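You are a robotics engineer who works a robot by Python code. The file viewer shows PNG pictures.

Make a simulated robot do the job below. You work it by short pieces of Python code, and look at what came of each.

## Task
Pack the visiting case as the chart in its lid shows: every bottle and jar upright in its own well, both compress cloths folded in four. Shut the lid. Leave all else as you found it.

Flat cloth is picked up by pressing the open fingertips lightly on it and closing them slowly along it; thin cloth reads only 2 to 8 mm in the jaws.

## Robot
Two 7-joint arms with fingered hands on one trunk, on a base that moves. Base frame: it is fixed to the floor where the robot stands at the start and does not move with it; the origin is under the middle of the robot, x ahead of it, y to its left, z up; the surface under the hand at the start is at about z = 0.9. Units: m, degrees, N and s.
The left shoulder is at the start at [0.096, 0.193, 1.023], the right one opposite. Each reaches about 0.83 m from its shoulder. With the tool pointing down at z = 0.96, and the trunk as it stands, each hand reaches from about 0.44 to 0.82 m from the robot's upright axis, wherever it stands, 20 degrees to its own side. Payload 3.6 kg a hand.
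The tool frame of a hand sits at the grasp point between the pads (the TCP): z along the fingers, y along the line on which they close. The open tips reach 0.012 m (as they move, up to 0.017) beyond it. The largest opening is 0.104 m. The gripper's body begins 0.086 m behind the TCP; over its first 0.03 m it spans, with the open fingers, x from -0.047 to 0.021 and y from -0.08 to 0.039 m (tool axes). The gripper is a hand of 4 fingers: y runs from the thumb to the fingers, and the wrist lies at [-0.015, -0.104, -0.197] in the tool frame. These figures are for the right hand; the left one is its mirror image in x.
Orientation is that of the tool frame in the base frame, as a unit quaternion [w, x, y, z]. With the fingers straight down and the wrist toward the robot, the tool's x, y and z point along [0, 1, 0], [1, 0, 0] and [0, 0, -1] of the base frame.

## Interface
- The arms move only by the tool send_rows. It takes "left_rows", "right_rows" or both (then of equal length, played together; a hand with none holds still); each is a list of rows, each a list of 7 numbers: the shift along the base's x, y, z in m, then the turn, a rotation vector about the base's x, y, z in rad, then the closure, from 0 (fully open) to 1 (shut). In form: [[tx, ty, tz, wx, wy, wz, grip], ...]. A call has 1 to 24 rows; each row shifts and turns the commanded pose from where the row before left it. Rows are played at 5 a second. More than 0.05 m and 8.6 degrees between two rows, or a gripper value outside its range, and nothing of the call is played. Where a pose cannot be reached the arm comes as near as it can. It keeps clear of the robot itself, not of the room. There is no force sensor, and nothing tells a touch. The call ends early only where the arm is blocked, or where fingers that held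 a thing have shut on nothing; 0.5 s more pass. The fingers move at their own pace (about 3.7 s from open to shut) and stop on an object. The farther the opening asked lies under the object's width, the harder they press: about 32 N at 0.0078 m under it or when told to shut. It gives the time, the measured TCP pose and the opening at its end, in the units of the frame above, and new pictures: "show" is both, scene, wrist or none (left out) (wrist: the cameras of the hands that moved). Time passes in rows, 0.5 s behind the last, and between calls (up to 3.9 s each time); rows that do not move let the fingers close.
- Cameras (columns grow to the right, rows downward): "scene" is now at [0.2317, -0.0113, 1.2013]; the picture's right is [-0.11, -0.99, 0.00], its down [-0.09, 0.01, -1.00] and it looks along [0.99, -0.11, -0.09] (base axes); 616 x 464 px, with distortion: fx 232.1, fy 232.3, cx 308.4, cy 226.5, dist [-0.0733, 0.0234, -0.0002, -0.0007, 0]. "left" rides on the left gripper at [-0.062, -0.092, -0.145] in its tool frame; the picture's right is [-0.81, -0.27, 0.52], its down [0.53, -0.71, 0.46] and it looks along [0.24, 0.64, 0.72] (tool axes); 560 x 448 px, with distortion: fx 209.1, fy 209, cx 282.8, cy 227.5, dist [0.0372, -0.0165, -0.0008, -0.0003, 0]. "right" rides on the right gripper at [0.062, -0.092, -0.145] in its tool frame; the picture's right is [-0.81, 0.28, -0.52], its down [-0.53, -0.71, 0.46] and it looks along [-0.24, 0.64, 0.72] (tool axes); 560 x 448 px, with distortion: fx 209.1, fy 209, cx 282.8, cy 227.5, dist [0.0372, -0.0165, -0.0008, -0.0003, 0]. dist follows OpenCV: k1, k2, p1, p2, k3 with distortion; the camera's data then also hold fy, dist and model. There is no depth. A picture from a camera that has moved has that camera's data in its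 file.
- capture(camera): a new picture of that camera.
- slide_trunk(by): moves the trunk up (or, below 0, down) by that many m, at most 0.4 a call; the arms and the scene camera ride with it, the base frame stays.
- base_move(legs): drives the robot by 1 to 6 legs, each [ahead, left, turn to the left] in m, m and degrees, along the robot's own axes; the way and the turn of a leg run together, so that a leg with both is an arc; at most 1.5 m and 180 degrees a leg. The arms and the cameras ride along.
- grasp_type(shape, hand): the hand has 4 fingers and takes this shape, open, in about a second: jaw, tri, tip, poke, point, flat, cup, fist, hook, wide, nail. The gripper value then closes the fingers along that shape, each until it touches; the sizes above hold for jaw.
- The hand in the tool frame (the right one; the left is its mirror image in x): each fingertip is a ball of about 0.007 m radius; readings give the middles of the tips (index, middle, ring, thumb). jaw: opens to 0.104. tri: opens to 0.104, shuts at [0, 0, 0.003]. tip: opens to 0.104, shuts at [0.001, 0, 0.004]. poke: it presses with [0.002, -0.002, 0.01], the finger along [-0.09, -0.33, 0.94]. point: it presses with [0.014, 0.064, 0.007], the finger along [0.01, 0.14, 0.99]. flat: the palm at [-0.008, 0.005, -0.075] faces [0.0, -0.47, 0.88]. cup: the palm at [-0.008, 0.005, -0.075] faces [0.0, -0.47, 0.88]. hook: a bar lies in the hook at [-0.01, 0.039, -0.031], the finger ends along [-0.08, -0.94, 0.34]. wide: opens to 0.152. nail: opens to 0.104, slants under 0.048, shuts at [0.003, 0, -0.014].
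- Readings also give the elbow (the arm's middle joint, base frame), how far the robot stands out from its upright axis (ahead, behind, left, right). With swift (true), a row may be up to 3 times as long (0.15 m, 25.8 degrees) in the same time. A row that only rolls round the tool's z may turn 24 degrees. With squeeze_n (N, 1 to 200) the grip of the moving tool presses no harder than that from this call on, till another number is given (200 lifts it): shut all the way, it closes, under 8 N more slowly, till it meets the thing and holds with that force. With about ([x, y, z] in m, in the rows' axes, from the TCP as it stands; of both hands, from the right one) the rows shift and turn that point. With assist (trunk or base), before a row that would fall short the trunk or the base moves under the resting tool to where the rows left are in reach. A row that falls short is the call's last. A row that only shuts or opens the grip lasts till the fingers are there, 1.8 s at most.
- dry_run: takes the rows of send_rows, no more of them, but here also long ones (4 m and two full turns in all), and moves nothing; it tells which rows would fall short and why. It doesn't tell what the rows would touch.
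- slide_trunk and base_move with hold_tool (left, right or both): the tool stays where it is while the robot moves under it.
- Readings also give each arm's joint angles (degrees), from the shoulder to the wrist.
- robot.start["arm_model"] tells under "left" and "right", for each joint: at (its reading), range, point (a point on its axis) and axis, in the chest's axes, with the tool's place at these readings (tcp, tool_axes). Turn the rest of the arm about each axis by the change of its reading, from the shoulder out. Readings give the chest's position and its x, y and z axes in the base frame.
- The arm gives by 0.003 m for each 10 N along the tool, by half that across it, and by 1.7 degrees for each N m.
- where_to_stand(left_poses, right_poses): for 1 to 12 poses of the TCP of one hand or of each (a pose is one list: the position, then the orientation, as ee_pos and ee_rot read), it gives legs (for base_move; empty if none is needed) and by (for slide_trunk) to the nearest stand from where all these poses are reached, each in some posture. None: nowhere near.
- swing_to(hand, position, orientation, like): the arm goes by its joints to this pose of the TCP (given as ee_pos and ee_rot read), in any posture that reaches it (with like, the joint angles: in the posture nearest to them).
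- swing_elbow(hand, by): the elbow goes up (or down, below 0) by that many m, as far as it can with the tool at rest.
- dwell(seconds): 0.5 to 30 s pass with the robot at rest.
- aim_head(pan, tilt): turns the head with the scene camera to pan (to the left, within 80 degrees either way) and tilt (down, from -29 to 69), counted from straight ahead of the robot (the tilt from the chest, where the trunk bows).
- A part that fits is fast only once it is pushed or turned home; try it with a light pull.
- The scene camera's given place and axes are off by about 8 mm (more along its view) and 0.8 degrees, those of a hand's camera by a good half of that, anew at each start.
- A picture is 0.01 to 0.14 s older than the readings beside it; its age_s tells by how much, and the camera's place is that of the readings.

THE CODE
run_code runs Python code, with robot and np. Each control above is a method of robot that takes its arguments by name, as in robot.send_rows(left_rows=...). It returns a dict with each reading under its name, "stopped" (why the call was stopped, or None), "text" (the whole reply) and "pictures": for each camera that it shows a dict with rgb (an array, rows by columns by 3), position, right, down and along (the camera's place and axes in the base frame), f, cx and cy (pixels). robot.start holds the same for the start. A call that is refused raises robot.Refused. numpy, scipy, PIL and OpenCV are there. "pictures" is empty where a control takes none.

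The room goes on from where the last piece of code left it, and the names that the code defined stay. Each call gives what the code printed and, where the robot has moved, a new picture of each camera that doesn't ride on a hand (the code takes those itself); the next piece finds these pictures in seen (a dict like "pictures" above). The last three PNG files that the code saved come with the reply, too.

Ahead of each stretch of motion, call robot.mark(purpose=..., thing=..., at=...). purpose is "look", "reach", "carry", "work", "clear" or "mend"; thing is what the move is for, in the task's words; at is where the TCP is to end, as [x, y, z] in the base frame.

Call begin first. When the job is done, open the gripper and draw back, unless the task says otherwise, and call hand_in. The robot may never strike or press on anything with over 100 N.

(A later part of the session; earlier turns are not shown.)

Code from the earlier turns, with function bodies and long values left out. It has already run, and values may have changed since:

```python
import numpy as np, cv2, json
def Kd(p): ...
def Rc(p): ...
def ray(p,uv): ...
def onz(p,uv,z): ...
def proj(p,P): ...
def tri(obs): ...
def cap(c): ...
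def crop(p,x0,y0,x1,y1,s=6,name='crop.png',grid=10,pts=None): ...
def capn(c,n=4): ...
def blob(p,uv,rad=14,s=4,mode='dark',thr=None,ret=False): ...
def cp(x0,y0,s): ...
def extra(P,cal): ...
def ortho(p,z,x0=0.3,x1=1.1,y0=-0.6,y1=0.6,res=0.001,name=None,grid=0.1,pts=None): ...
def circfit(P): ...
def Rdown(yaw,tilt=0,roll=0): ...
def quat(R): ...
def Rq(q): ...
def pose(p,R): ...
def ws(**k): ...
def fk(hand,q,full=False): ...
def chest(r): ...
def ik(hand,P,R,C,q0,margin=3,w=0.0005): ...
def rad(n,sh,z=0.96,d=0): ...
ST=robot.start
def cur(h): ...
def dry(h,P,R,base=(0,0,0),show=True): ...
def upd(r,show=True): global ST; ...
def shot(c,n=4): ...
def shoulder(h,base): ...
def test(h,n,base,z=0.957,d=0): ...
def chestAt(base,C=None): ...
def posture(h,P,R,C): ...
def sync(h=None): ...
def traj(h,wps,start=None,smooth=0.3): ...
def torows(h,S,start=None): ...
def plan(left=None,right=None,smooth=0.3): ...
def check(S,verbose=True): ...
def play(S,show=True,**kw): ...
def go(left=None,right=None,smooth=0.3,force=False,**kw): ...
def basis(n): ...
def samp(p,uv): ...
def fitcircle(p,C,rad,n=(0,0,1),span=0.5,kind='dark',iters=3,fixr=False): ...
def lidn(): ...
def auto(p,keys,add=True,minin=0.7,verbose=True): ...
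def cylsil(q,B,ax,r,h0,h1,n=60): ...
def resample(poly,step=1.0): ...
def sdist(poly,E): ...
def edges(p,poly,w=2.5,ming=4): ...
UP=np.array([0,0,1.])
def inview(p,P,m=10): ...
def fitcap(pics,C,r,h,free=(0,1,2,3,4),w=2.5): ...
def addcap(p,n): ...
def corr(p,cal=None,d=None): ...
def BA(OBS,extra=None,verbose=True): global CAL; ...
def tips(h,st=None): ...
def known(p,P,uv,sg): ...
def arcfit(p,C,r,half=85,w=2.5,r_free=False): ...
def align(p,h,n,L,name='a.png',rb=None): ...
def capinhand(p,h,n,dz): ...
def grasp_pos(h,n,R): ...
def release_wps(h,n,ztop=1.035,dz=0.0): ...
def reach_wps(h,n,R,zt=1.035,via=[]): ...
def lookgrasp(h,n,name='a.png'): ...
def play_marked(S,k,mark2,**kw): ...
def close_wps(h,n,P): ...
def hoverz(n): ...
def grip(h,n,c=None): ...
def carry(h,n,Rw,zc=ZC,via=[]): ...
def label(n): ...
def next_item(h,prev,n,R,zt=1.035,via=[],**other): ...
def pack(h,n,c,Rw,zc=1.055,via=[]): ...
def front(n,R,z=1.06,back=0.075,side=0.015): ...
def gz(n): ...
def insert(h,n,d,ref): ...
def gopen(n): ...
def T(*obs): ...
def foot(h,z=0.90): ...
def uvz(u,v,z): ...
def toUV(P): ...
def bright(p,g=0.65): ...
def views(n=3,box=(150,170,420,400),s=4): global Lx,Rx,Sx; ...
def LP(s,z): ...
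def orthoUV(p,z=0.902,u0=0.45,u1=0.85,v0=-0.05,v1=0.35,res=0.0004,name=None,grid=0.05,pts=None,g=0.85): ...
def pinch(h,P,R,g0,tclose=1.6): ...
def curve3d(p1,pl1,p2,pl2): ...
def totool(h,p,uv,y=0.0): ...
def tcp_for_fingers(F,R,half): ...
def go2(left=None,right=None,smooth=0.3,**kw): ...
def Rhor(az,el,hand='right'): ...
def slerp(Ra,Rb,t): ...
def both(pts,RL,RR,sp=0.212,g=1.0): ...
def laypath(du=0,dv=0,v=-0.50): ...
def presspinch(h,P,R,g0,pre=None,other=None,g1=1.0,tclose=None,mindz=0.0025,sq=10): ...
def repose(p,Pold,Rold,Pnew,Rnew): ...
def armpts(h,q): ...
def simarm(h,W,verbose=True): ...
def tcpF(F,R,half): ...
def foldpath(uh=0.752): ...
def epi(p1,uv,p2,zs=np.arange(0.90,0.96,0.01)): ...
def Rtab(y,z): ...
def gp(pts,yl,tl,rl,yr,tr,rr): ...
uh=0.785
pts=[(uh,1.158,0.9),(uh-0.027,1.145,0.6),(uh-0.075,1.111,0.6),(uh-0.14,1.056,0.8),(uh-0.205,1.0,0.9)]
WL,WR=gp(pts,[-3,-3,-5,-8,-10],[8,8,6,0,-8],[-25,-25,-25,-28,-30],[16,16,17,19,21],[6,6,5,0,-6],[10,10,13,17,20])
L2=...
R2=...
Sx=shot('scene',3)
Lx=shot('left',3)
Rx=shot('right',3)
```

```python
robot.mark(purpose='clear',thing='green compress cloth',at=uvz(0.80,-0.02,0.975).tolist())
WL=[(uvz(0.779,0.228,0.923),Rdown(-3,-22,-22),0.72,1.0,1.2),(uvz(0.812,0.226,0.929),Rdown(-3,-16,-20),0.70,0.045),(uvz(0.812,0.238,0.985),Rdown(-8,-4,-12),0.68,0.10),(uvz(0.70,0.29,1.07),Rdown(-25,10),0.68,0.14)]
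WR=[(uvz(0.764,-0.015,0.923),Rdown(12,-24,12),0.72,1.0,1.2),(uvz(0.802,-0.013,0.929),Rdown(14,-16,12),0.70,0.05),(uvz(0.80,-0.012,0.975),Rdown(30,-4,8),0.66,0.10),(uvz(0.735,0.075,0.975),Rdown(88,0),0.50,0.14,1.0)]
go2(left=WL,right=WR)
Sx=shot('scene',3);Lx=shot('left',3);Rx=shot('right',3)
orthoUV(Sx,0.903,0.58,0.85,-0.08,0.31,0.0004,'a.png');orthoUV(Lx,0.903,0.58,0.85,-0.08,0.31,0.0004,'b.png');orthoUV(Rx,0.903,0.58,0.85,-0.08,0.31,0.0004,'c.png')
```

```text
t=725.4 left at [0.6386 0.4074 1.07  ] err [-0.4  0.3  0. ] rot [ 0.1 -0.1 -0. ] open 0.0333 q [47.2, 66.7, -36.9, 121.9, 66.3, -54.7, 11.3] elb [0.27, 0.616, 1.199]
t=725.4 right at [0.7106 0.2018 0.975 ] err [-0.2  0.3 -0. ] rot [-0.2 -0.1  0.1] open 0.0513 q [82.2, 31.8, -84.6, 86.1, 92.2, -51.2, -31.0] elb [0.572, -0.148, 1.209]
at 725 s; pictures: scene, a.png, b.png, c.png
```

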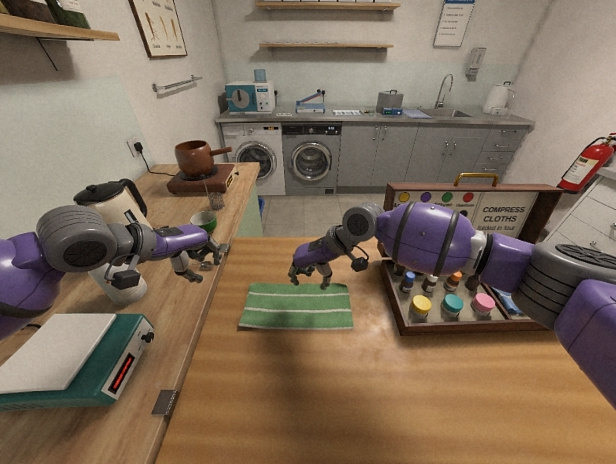

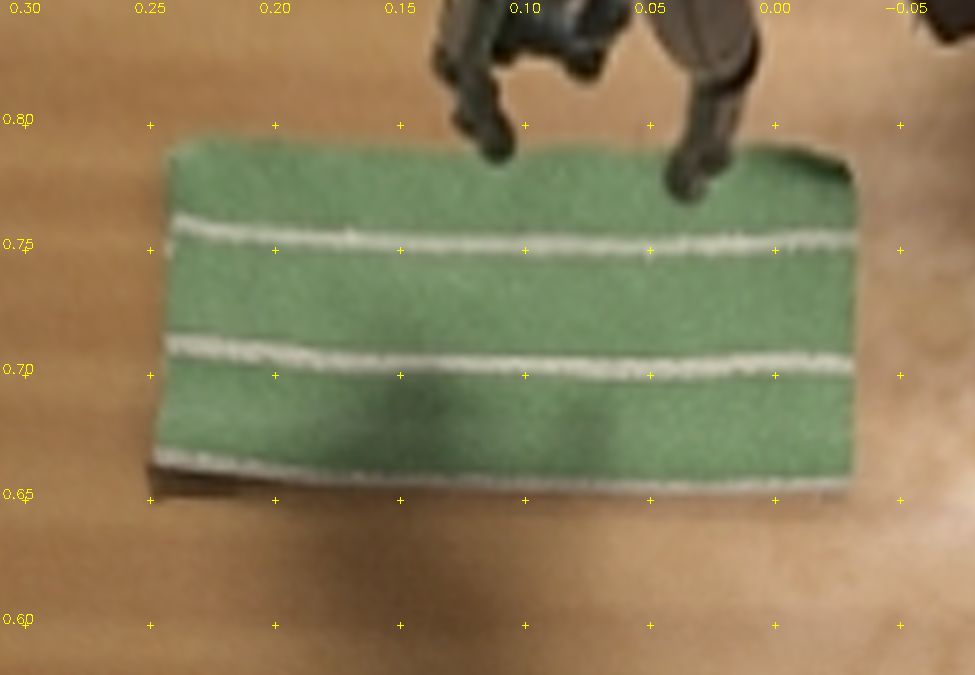

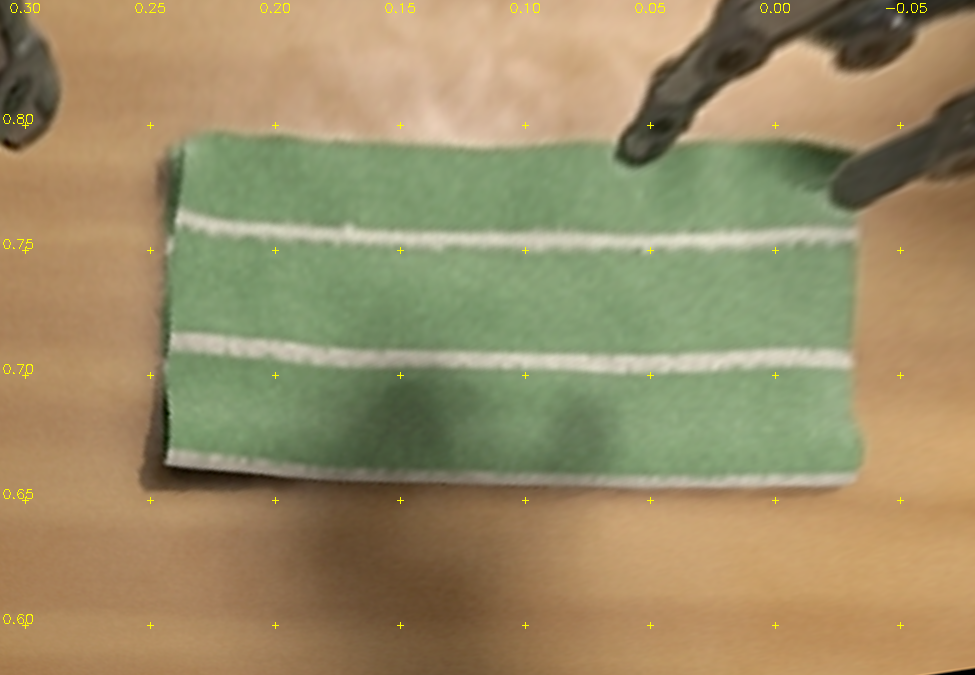

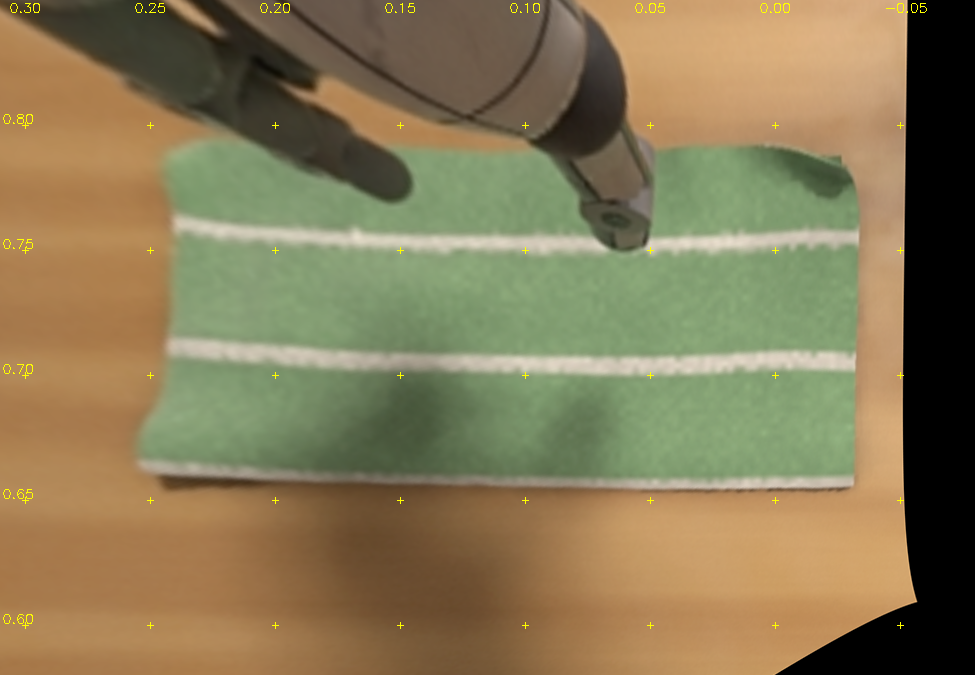

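```python
P=uvz(0.726,0.107,0.9085);R=Rdown(99,0.2)
robot.mark(purpose='reach',thing='green compress cloth',at=P.tolist())
go2(right=[(P+UP*0.024,R,0.51,0.10),(P,R,0.51,0.035),(None,None,0.51,0.1,0.2)])
dz=cur('right')[0][2]-P[2];print('press',dz,toUV(tips('right')[[0,3]]).round(4).tolist())
if 0.0028<dz<0.006:
    robot.mark(purpose='work',thing='green compress cloth',at=P.tolist())
    go2(right=[(None,None,0.74,0.1,1.1),(None,None,1.0,0.1,1.1),(None,None,1.0,0.1,0.3)],squeeze_n=10)
    print(np.array(ST['right_fingertips'])[[0,3]])
Sx=shot('scene',5);Lx=shot('left',5);Rx=shot('right',5)
orthoUV(Sx,0.903,0.60,0.83,-0.05,0.26,0.0003,'a.png');crop(bright(Lx,0.7),310,140,500,310,5,'b.png',grid=20);crop(bright(Rx,0.75),80,140,380,448,3,'c.png',grid=20)
```

```text
t=727.3 right at [0.6962 0.2326 0.9123] err [-0.2  1.2  3.8] rot [ 0.1  0.1 -0.2] open 0.0512 q [75.3, 22.8, -83.6, 73.4, 96.3, -52.2, -49.6] elb [0.568, -0.102, 1.171]
press 0.0038000000000000256 [[0.727, 0.1403, 0.9088], [0.7257, 0.0743, 0.9088]]
t=730.8 right at [0.6963 0.233  0.9113] err [-0.1  1.6  2.8] rot [ 0.3  0.1 -0.2] open 0.0112 q [75.2, 22.9, -83.5, 73.3, 96.4, -52.1, -49.8] elb [0.568, -0.103, 1.17]
[[ 0.0015  0.0073  0.0024]
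 [ 0.001  -0.0088  0.0007]]
at 731 s; pictures: scene, a.png, b.png, c.png
```

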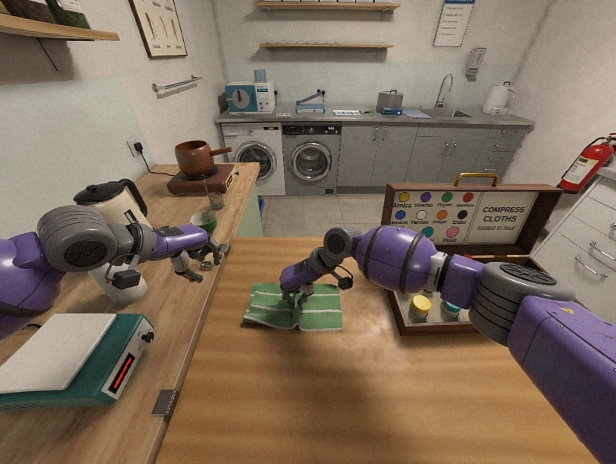

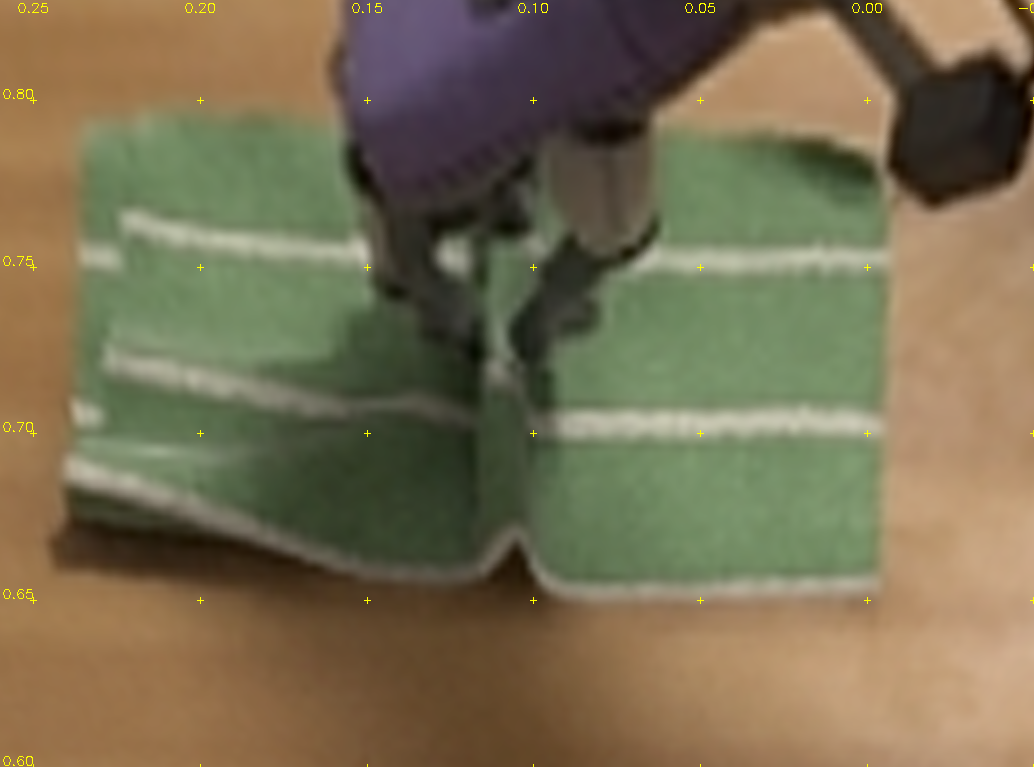

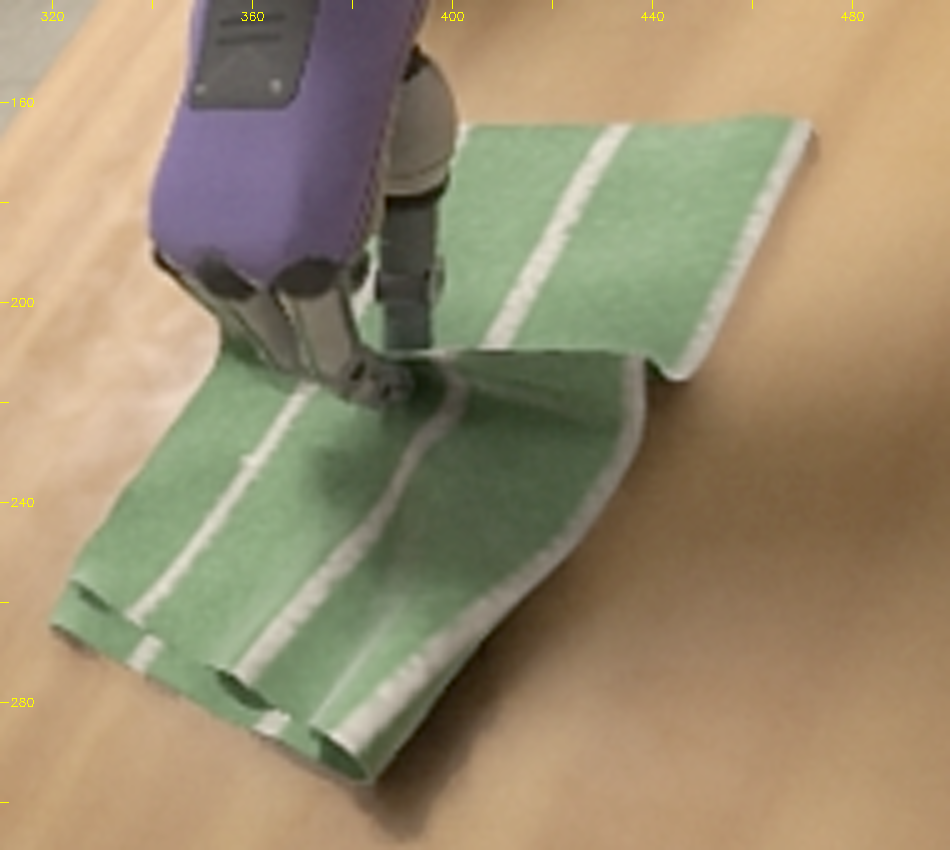

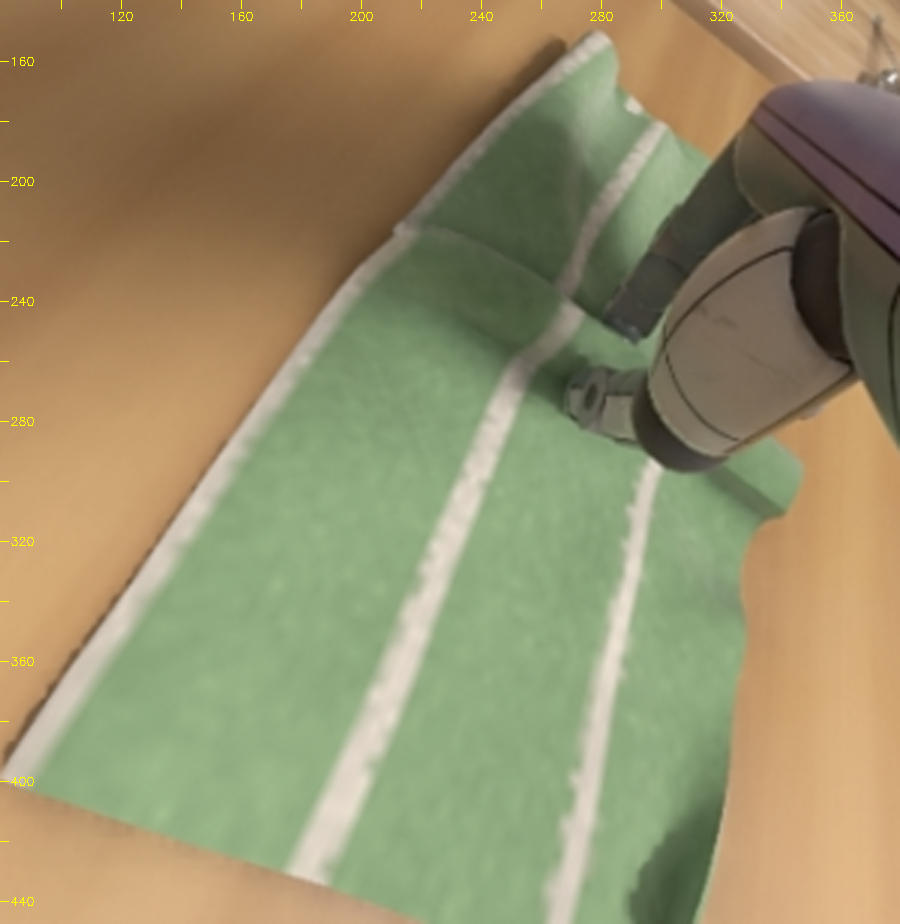

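```python
robot.mark(purpose='carry',thing='green compress cloth',at=uvz(0.776,-0.503,0.945).tolist())
go2(right=[(uvz(0.726,0.107,0.945),Rdown(99,8),1.0,0.05),(uvz(0.72,0.095,1.065),Rdown(97,11),1.0,0.10)])
print(np.array(ST['right_fingertips'])[[0,3]])
Sx=shot('scene',2);Lx=shot('left',2);Rx=shot('right',2)
crop(bright(Sx,0.7),255,235,345,335,10,'a.png');crop(bright(Lx,0.65),290,70,480,260,5,'b.png',grid=20);crop(bright(Rx,0.75),140,180,380,400,4,'c.png',grid=20)
```

```text
t=733.8 right at [0.6921 0.2187 1.065 ] err [-0.5  0.1  0. ] rot [-0.1 -0.1 -0.1] open 0.0075 q [83.9, 34.9, -75.5, 91.1, 105.3, -55.4, -41.4] elb [0.571, -0.164, 1.223]
[[ 0.0011  0.0079  0.0032]
 [ 0.0013 -0.0077  0.0023]]
at 734 s; pictures: scene, a.png, b.png, c.png
```

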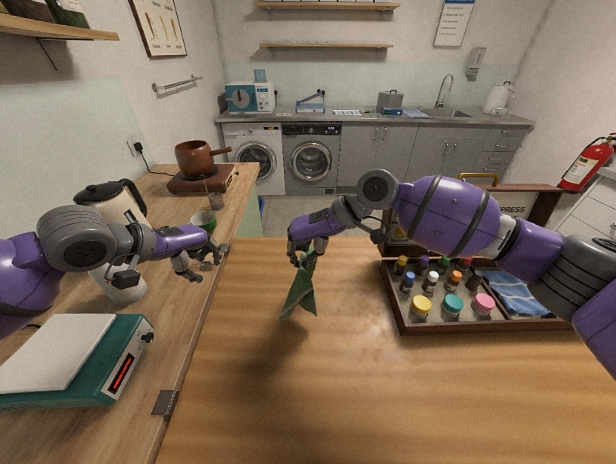

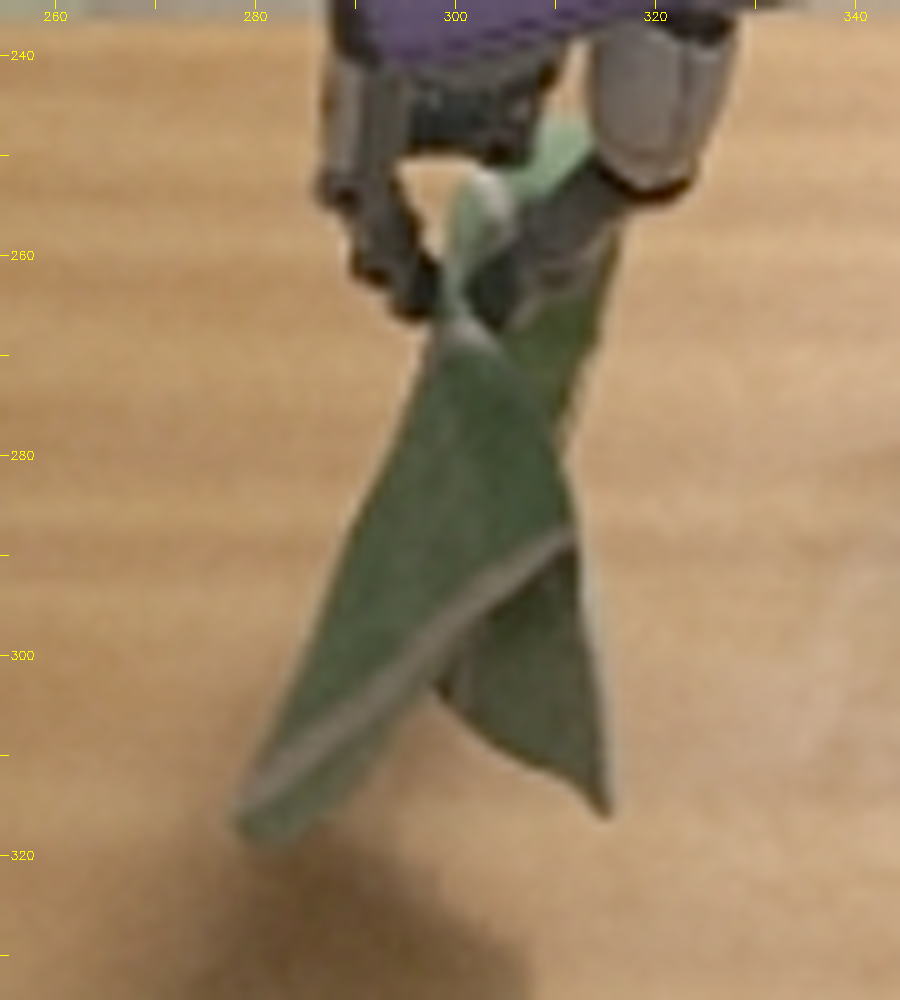

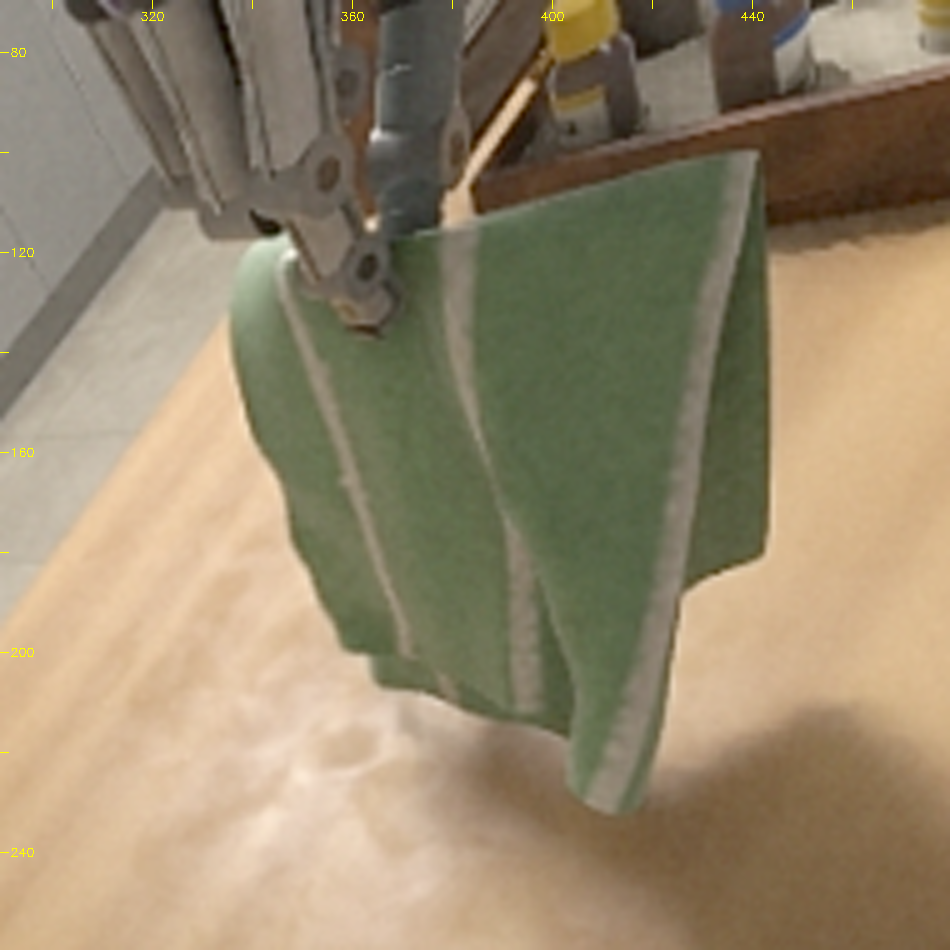

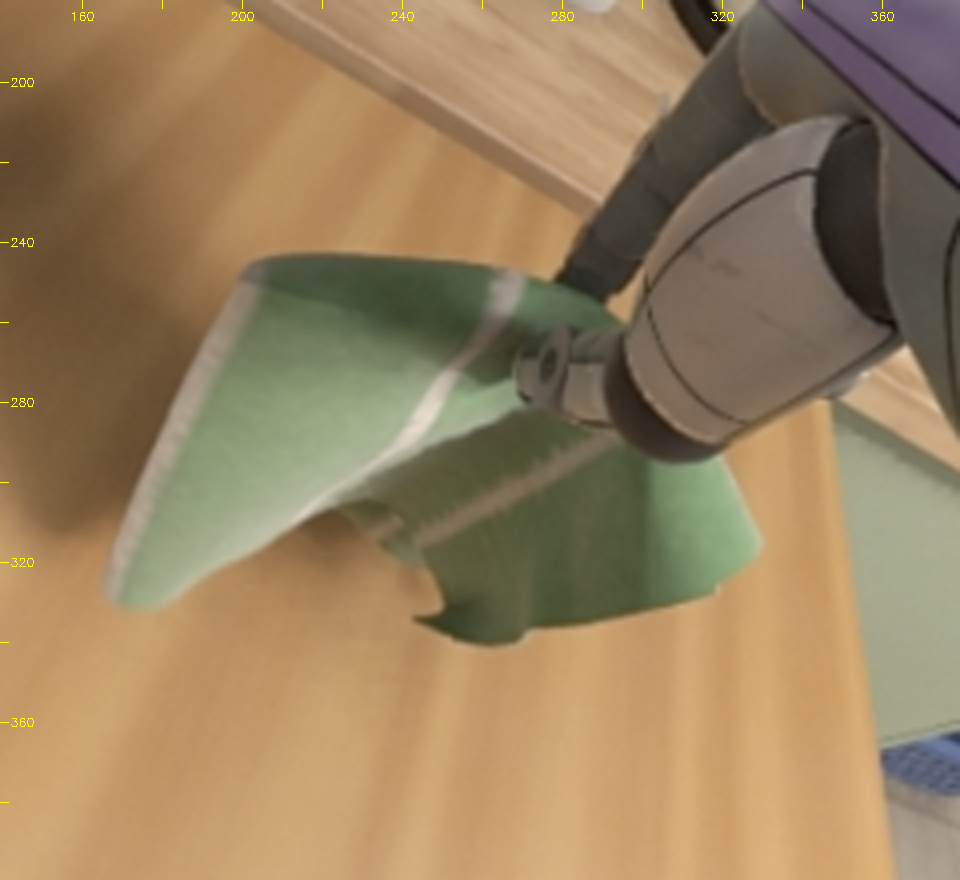

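```python
v0=-0.503
W=[(uvz(0.66,-0.03,1.095),Rdown(75,10),1.0,0.14),(uvz(0.605,-0.24,1.105),Rdown(40,9),1.0,0.16),(uvz(0.588,-0.45,1.09),Rdown(6,7),1.0,0.14),(uvz(0.59,v0,1.052),Rdown(0,5),1.0,0.07),
   (uvz(0.645,v0,1.03),Rdown(0,0),1.0,0.06),(uvz(0.70,v0,1.0),Rdown(0,-6),1.0,0.06)]
go2(right=W)
Sx=shot('scene',2);Rx=shot('right',2)
crop(bright(Sx,0.7),480,250,616,370,7,'a.png');crop(bright(Rx,0.7),100,180,390,448,3,'c.png')
```

```text
t=743.3 right at [ 0.7766 -0.3742  1.0005] err [-0.1 -0.4  0.5] rot [-0.2  0.3  0.2] open 0.0075 q [77.0, 79.6, -78.0, 66.1, 93.6, -47.0, -5.6] elb [0.416, -0.34, 1.269]
at 744 s; pictures: scene, a.png, c.png
```

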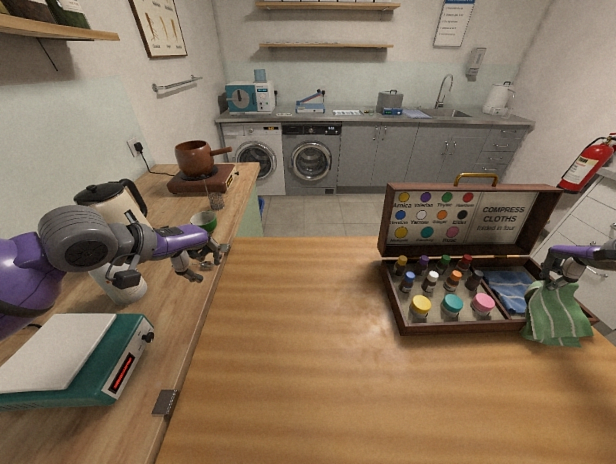

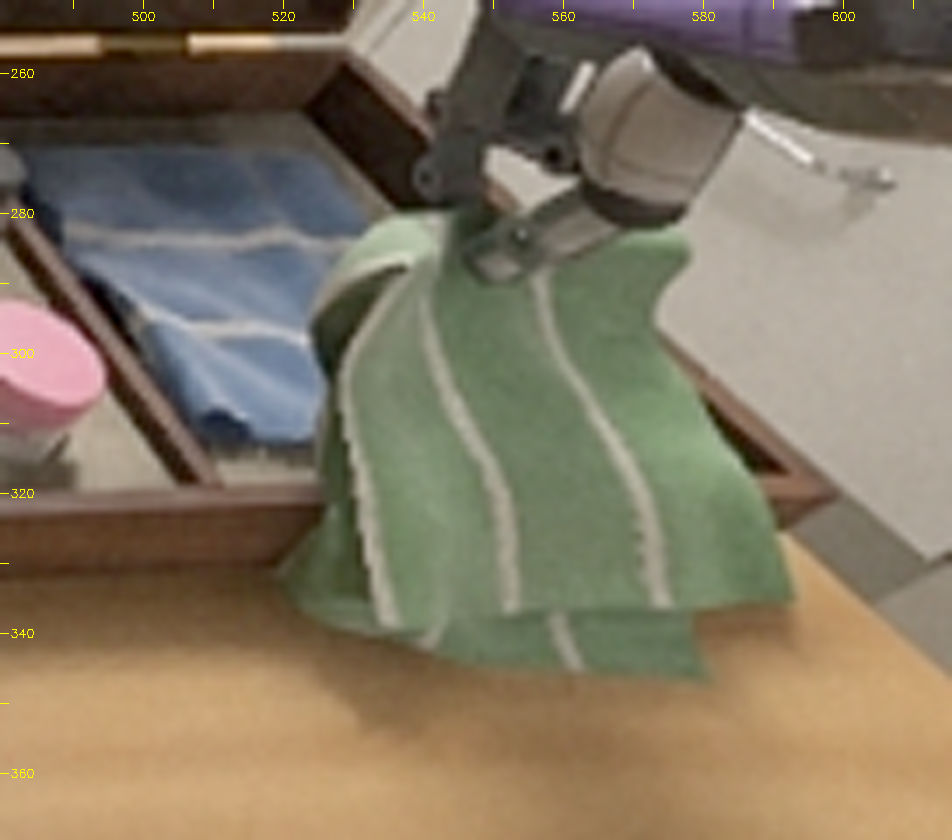

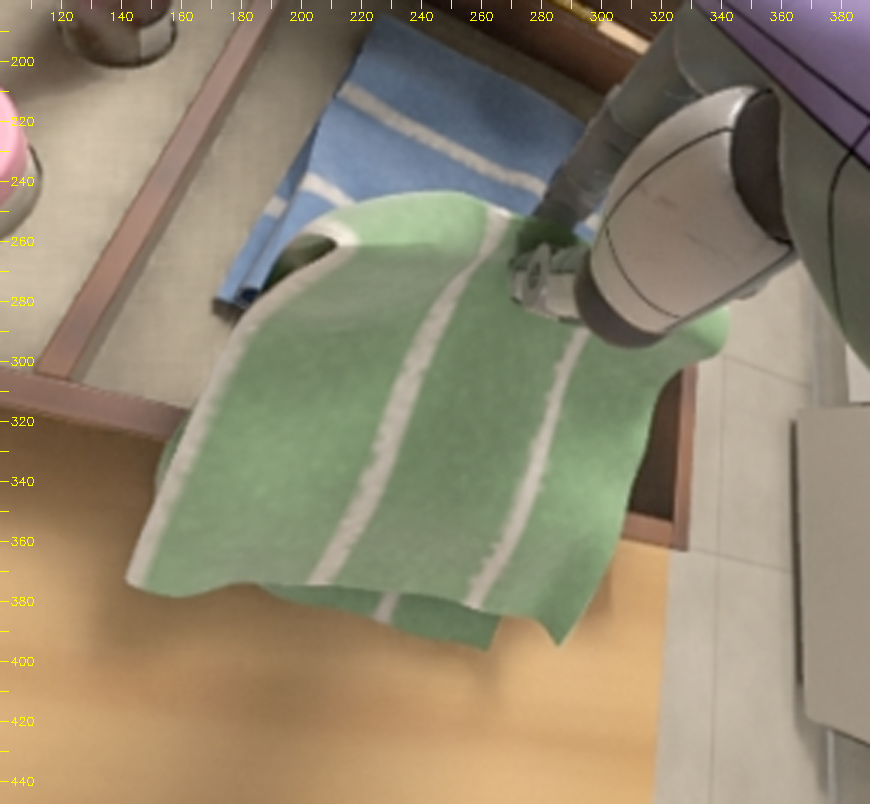

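```python
go2(right=[(uvz(0.742,v0,0.975),Rdown(-2,-7),1.0,0.045)])
Sx=shot('scene',4);Rx=shot('right',4)
crop(bright(Sx,0.7),480,250,616,350,7,'a.png');crop(bright(Rx,0.7),80,180,370,448,3,'c.png');orthoUV(Rx,0.94,0.58,0.86,-0.65,-0.37,0.0004,'b.png')
```

```text
t=745.5 right at [ 0.8178 -0.3669  0.9748] err [-0.3 -0.4 -0.2] rot [-0.2 -0.3 -0. ] open 0.0075 q [77.0, 68.4, -76.9, 51.1, 93.2, -47.3, -8.3] elb [0.463, -0.309, 1.247]
at 746 s; pictures: scene, a.png, c.png, b.png
```

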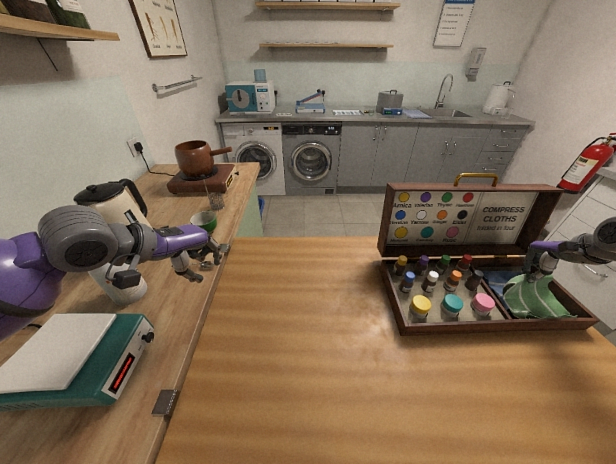

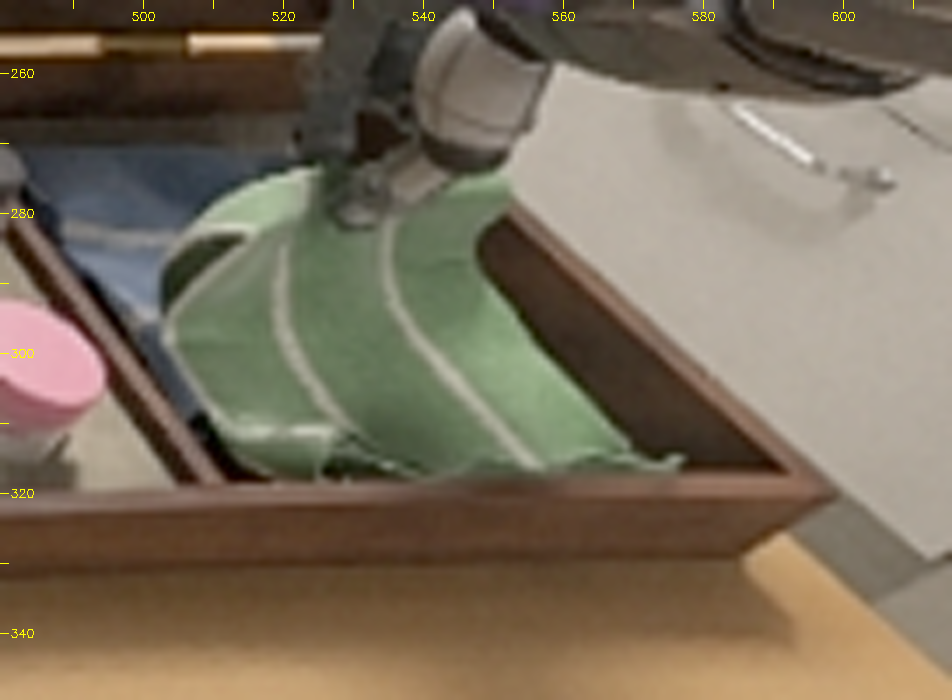

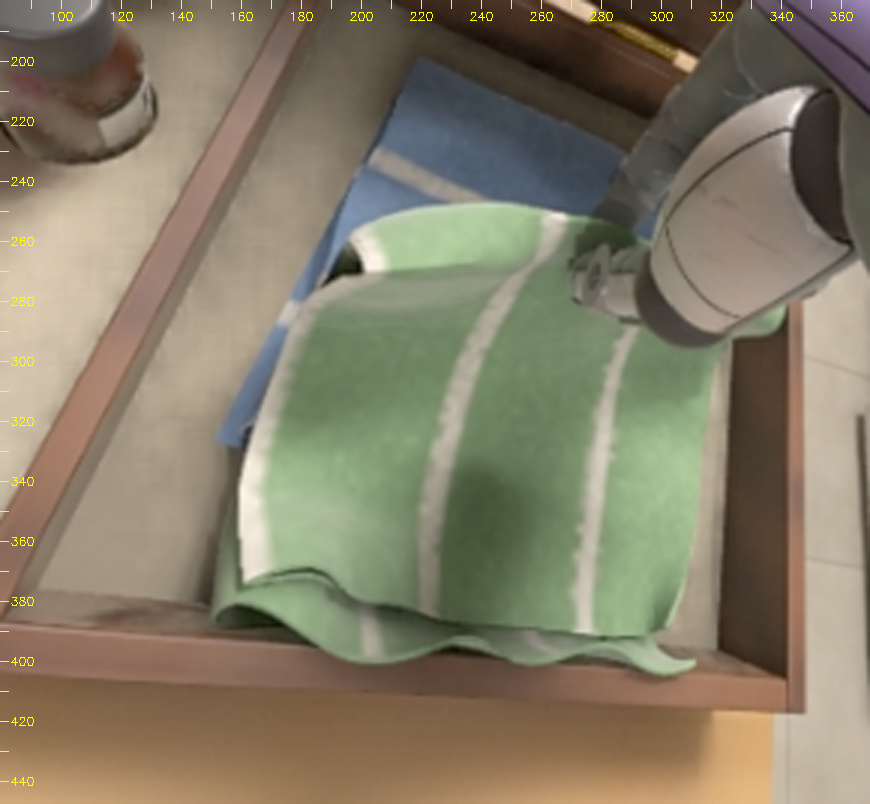

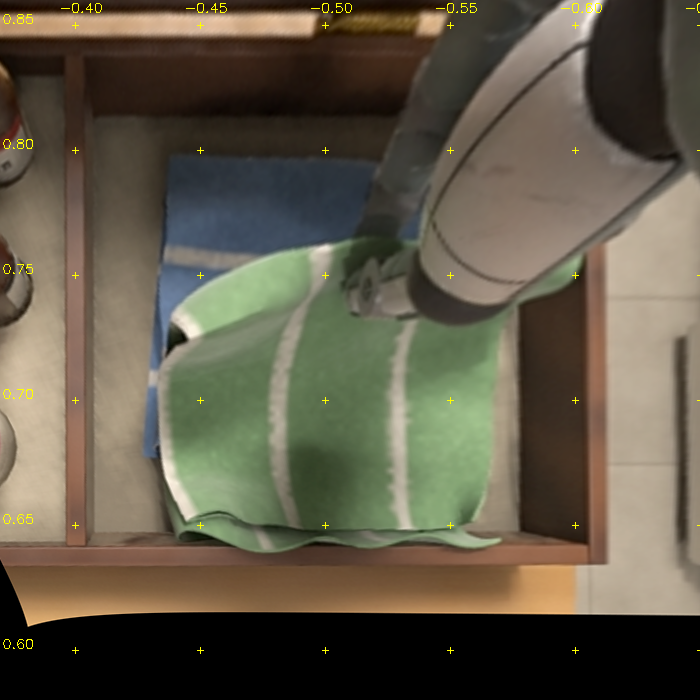

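```python
for tl in (-14,-12,-10,-8,-6,-4):
    fin=[(uvz(0.765,v0,0.962),Rdown(-10,-12),1.0,0.035),(uvz(0.785,v0,0.948),Rdown(-18,tl),1.0,0.03)]
    if check(plan(right=fin),False): break
print(tl)
go2(right=fin)
Sx=shot('scene',4);Rx=shot('right',4)
crop(bright(Sx,0.7),470,245,606,345,7,'a.png');crop(bright(Rx,0.7),100,180,390,448,3,'c.png');orthoUV(Rx,0.925,0.6,0.86,-0.65,-0.37,0.0004,'b.png')
```

```text
-10
t=748.1 right at [ 0.8592 -0.3599  0.9475] err [-1.2 -0.9 -0.5] rot [-0.3  0.1 -0. ] open 0.0075 q [82.3, 49.9, -82.3, 22.6, 91.6, -49.2, -0.4] elb [0.534, -0.236, 1.228]
at 748 s; pictures: scene, a.png, c.png, b.png
```

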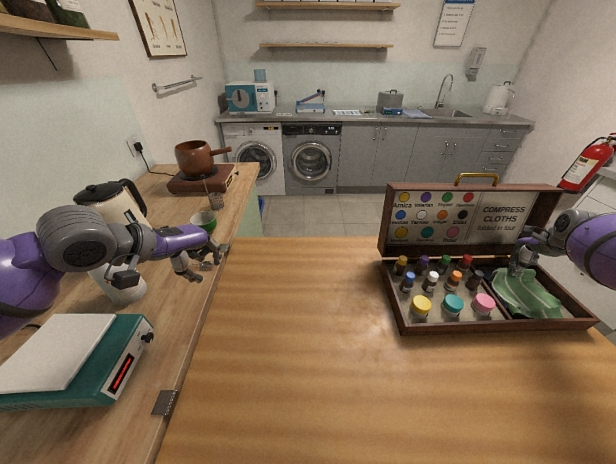

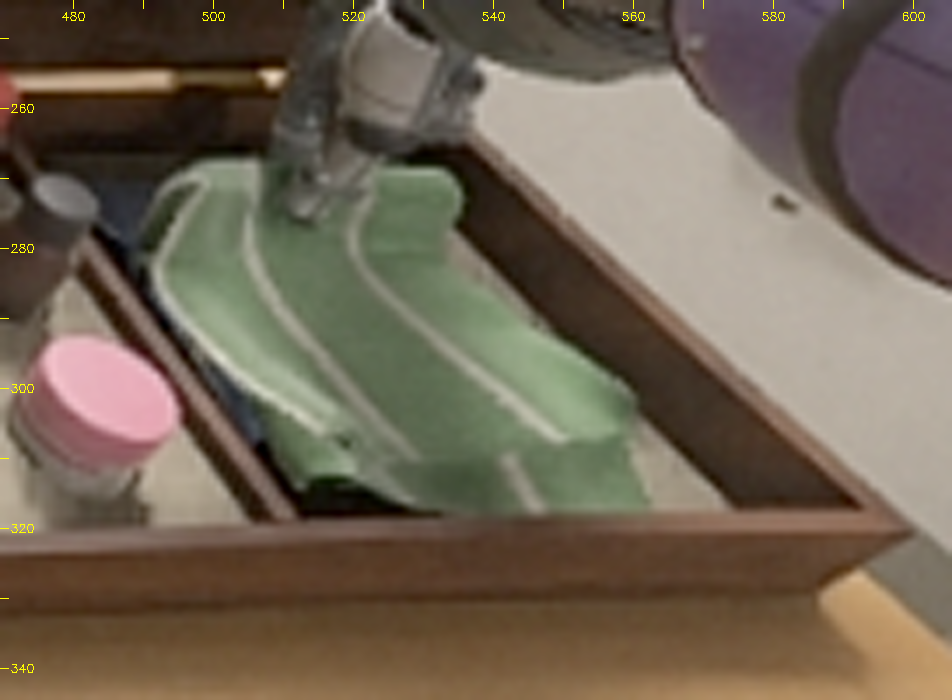

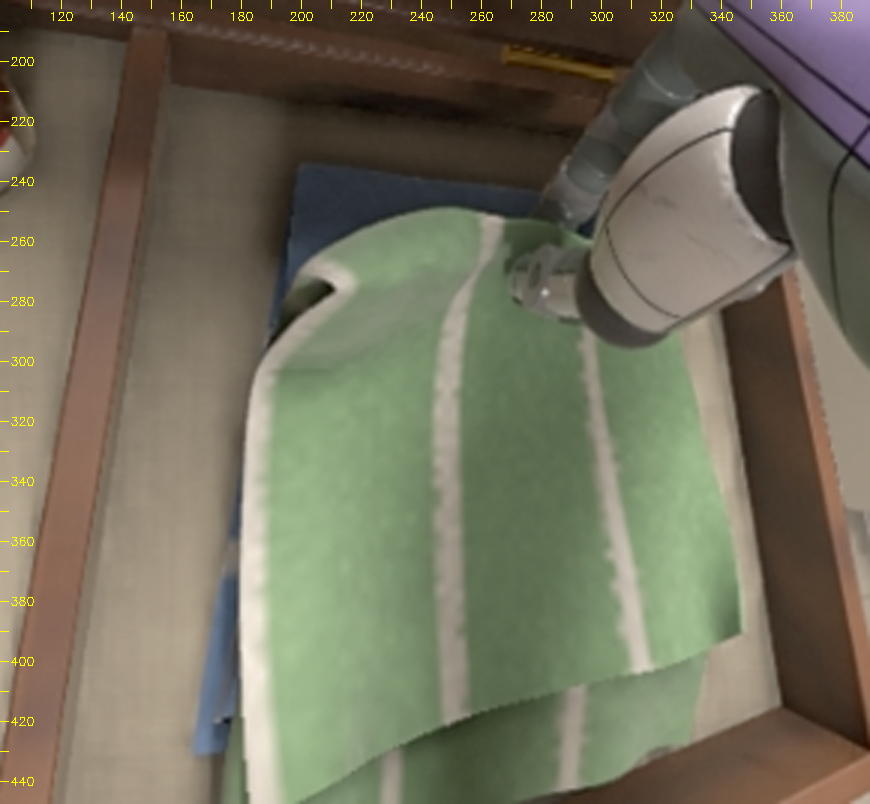

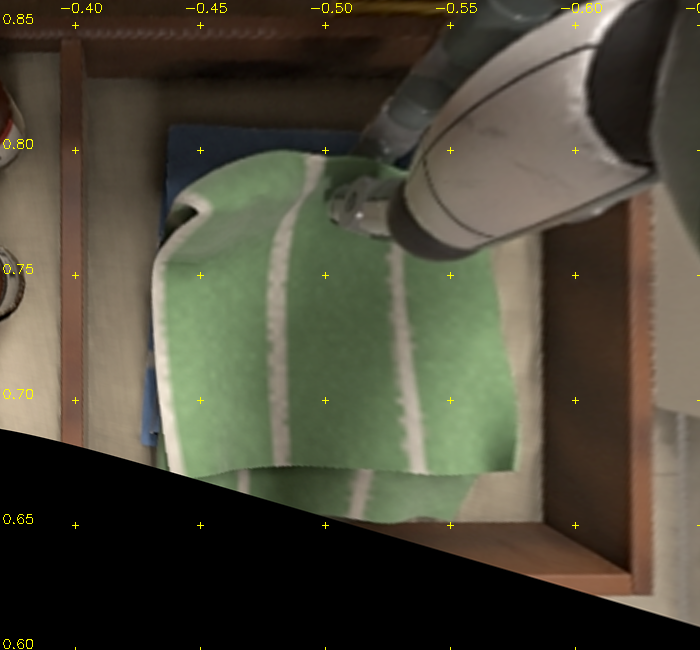

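```python
rel=[(uvz(0.789,v0+0.002,0.946),Rdown(-14,-7),0.78,0.1,1.0),(uvz(0.812,v0+0.018,0.950),Rdown(-6,4),0.77,0.035),(uvz(0.808,v0+0.02,0.99),Rdown(-3,8),0.76,0.08),(uvz(0.765,-0.485,1.04),Rdown(0,7),0.76,0.1)]
robot.mark(purpose='clear',thing='green compress cloth',at=rel[-1][0].tolist())
go2(right=rel)
Sx=shot('scene',6);Rx=shot('right',6)
crop(bright(Sx,0.7),465,245,606,345,7,'a.png');crop(bright(Rx,0.75),120,220,340,448,4,'c.png');orthoUV(Rx,0.922,0.6,0.86,-0.65,-0.37,0.0003,'b.png')
```

```text
t=752.0 right at [ 0.8369 -0.3445  1.0402] err [-0.7  0.3  0.2] rot [-0.1 -0.1 -0. ] open 0.0238 q [79.4, 78.2, -76.6, 69.9, 87.1, -36.8, 2.1] elb [0.424, -0.336, 1.269]
at 752 s; pictures: scene, a.png, c.png, b.png
```

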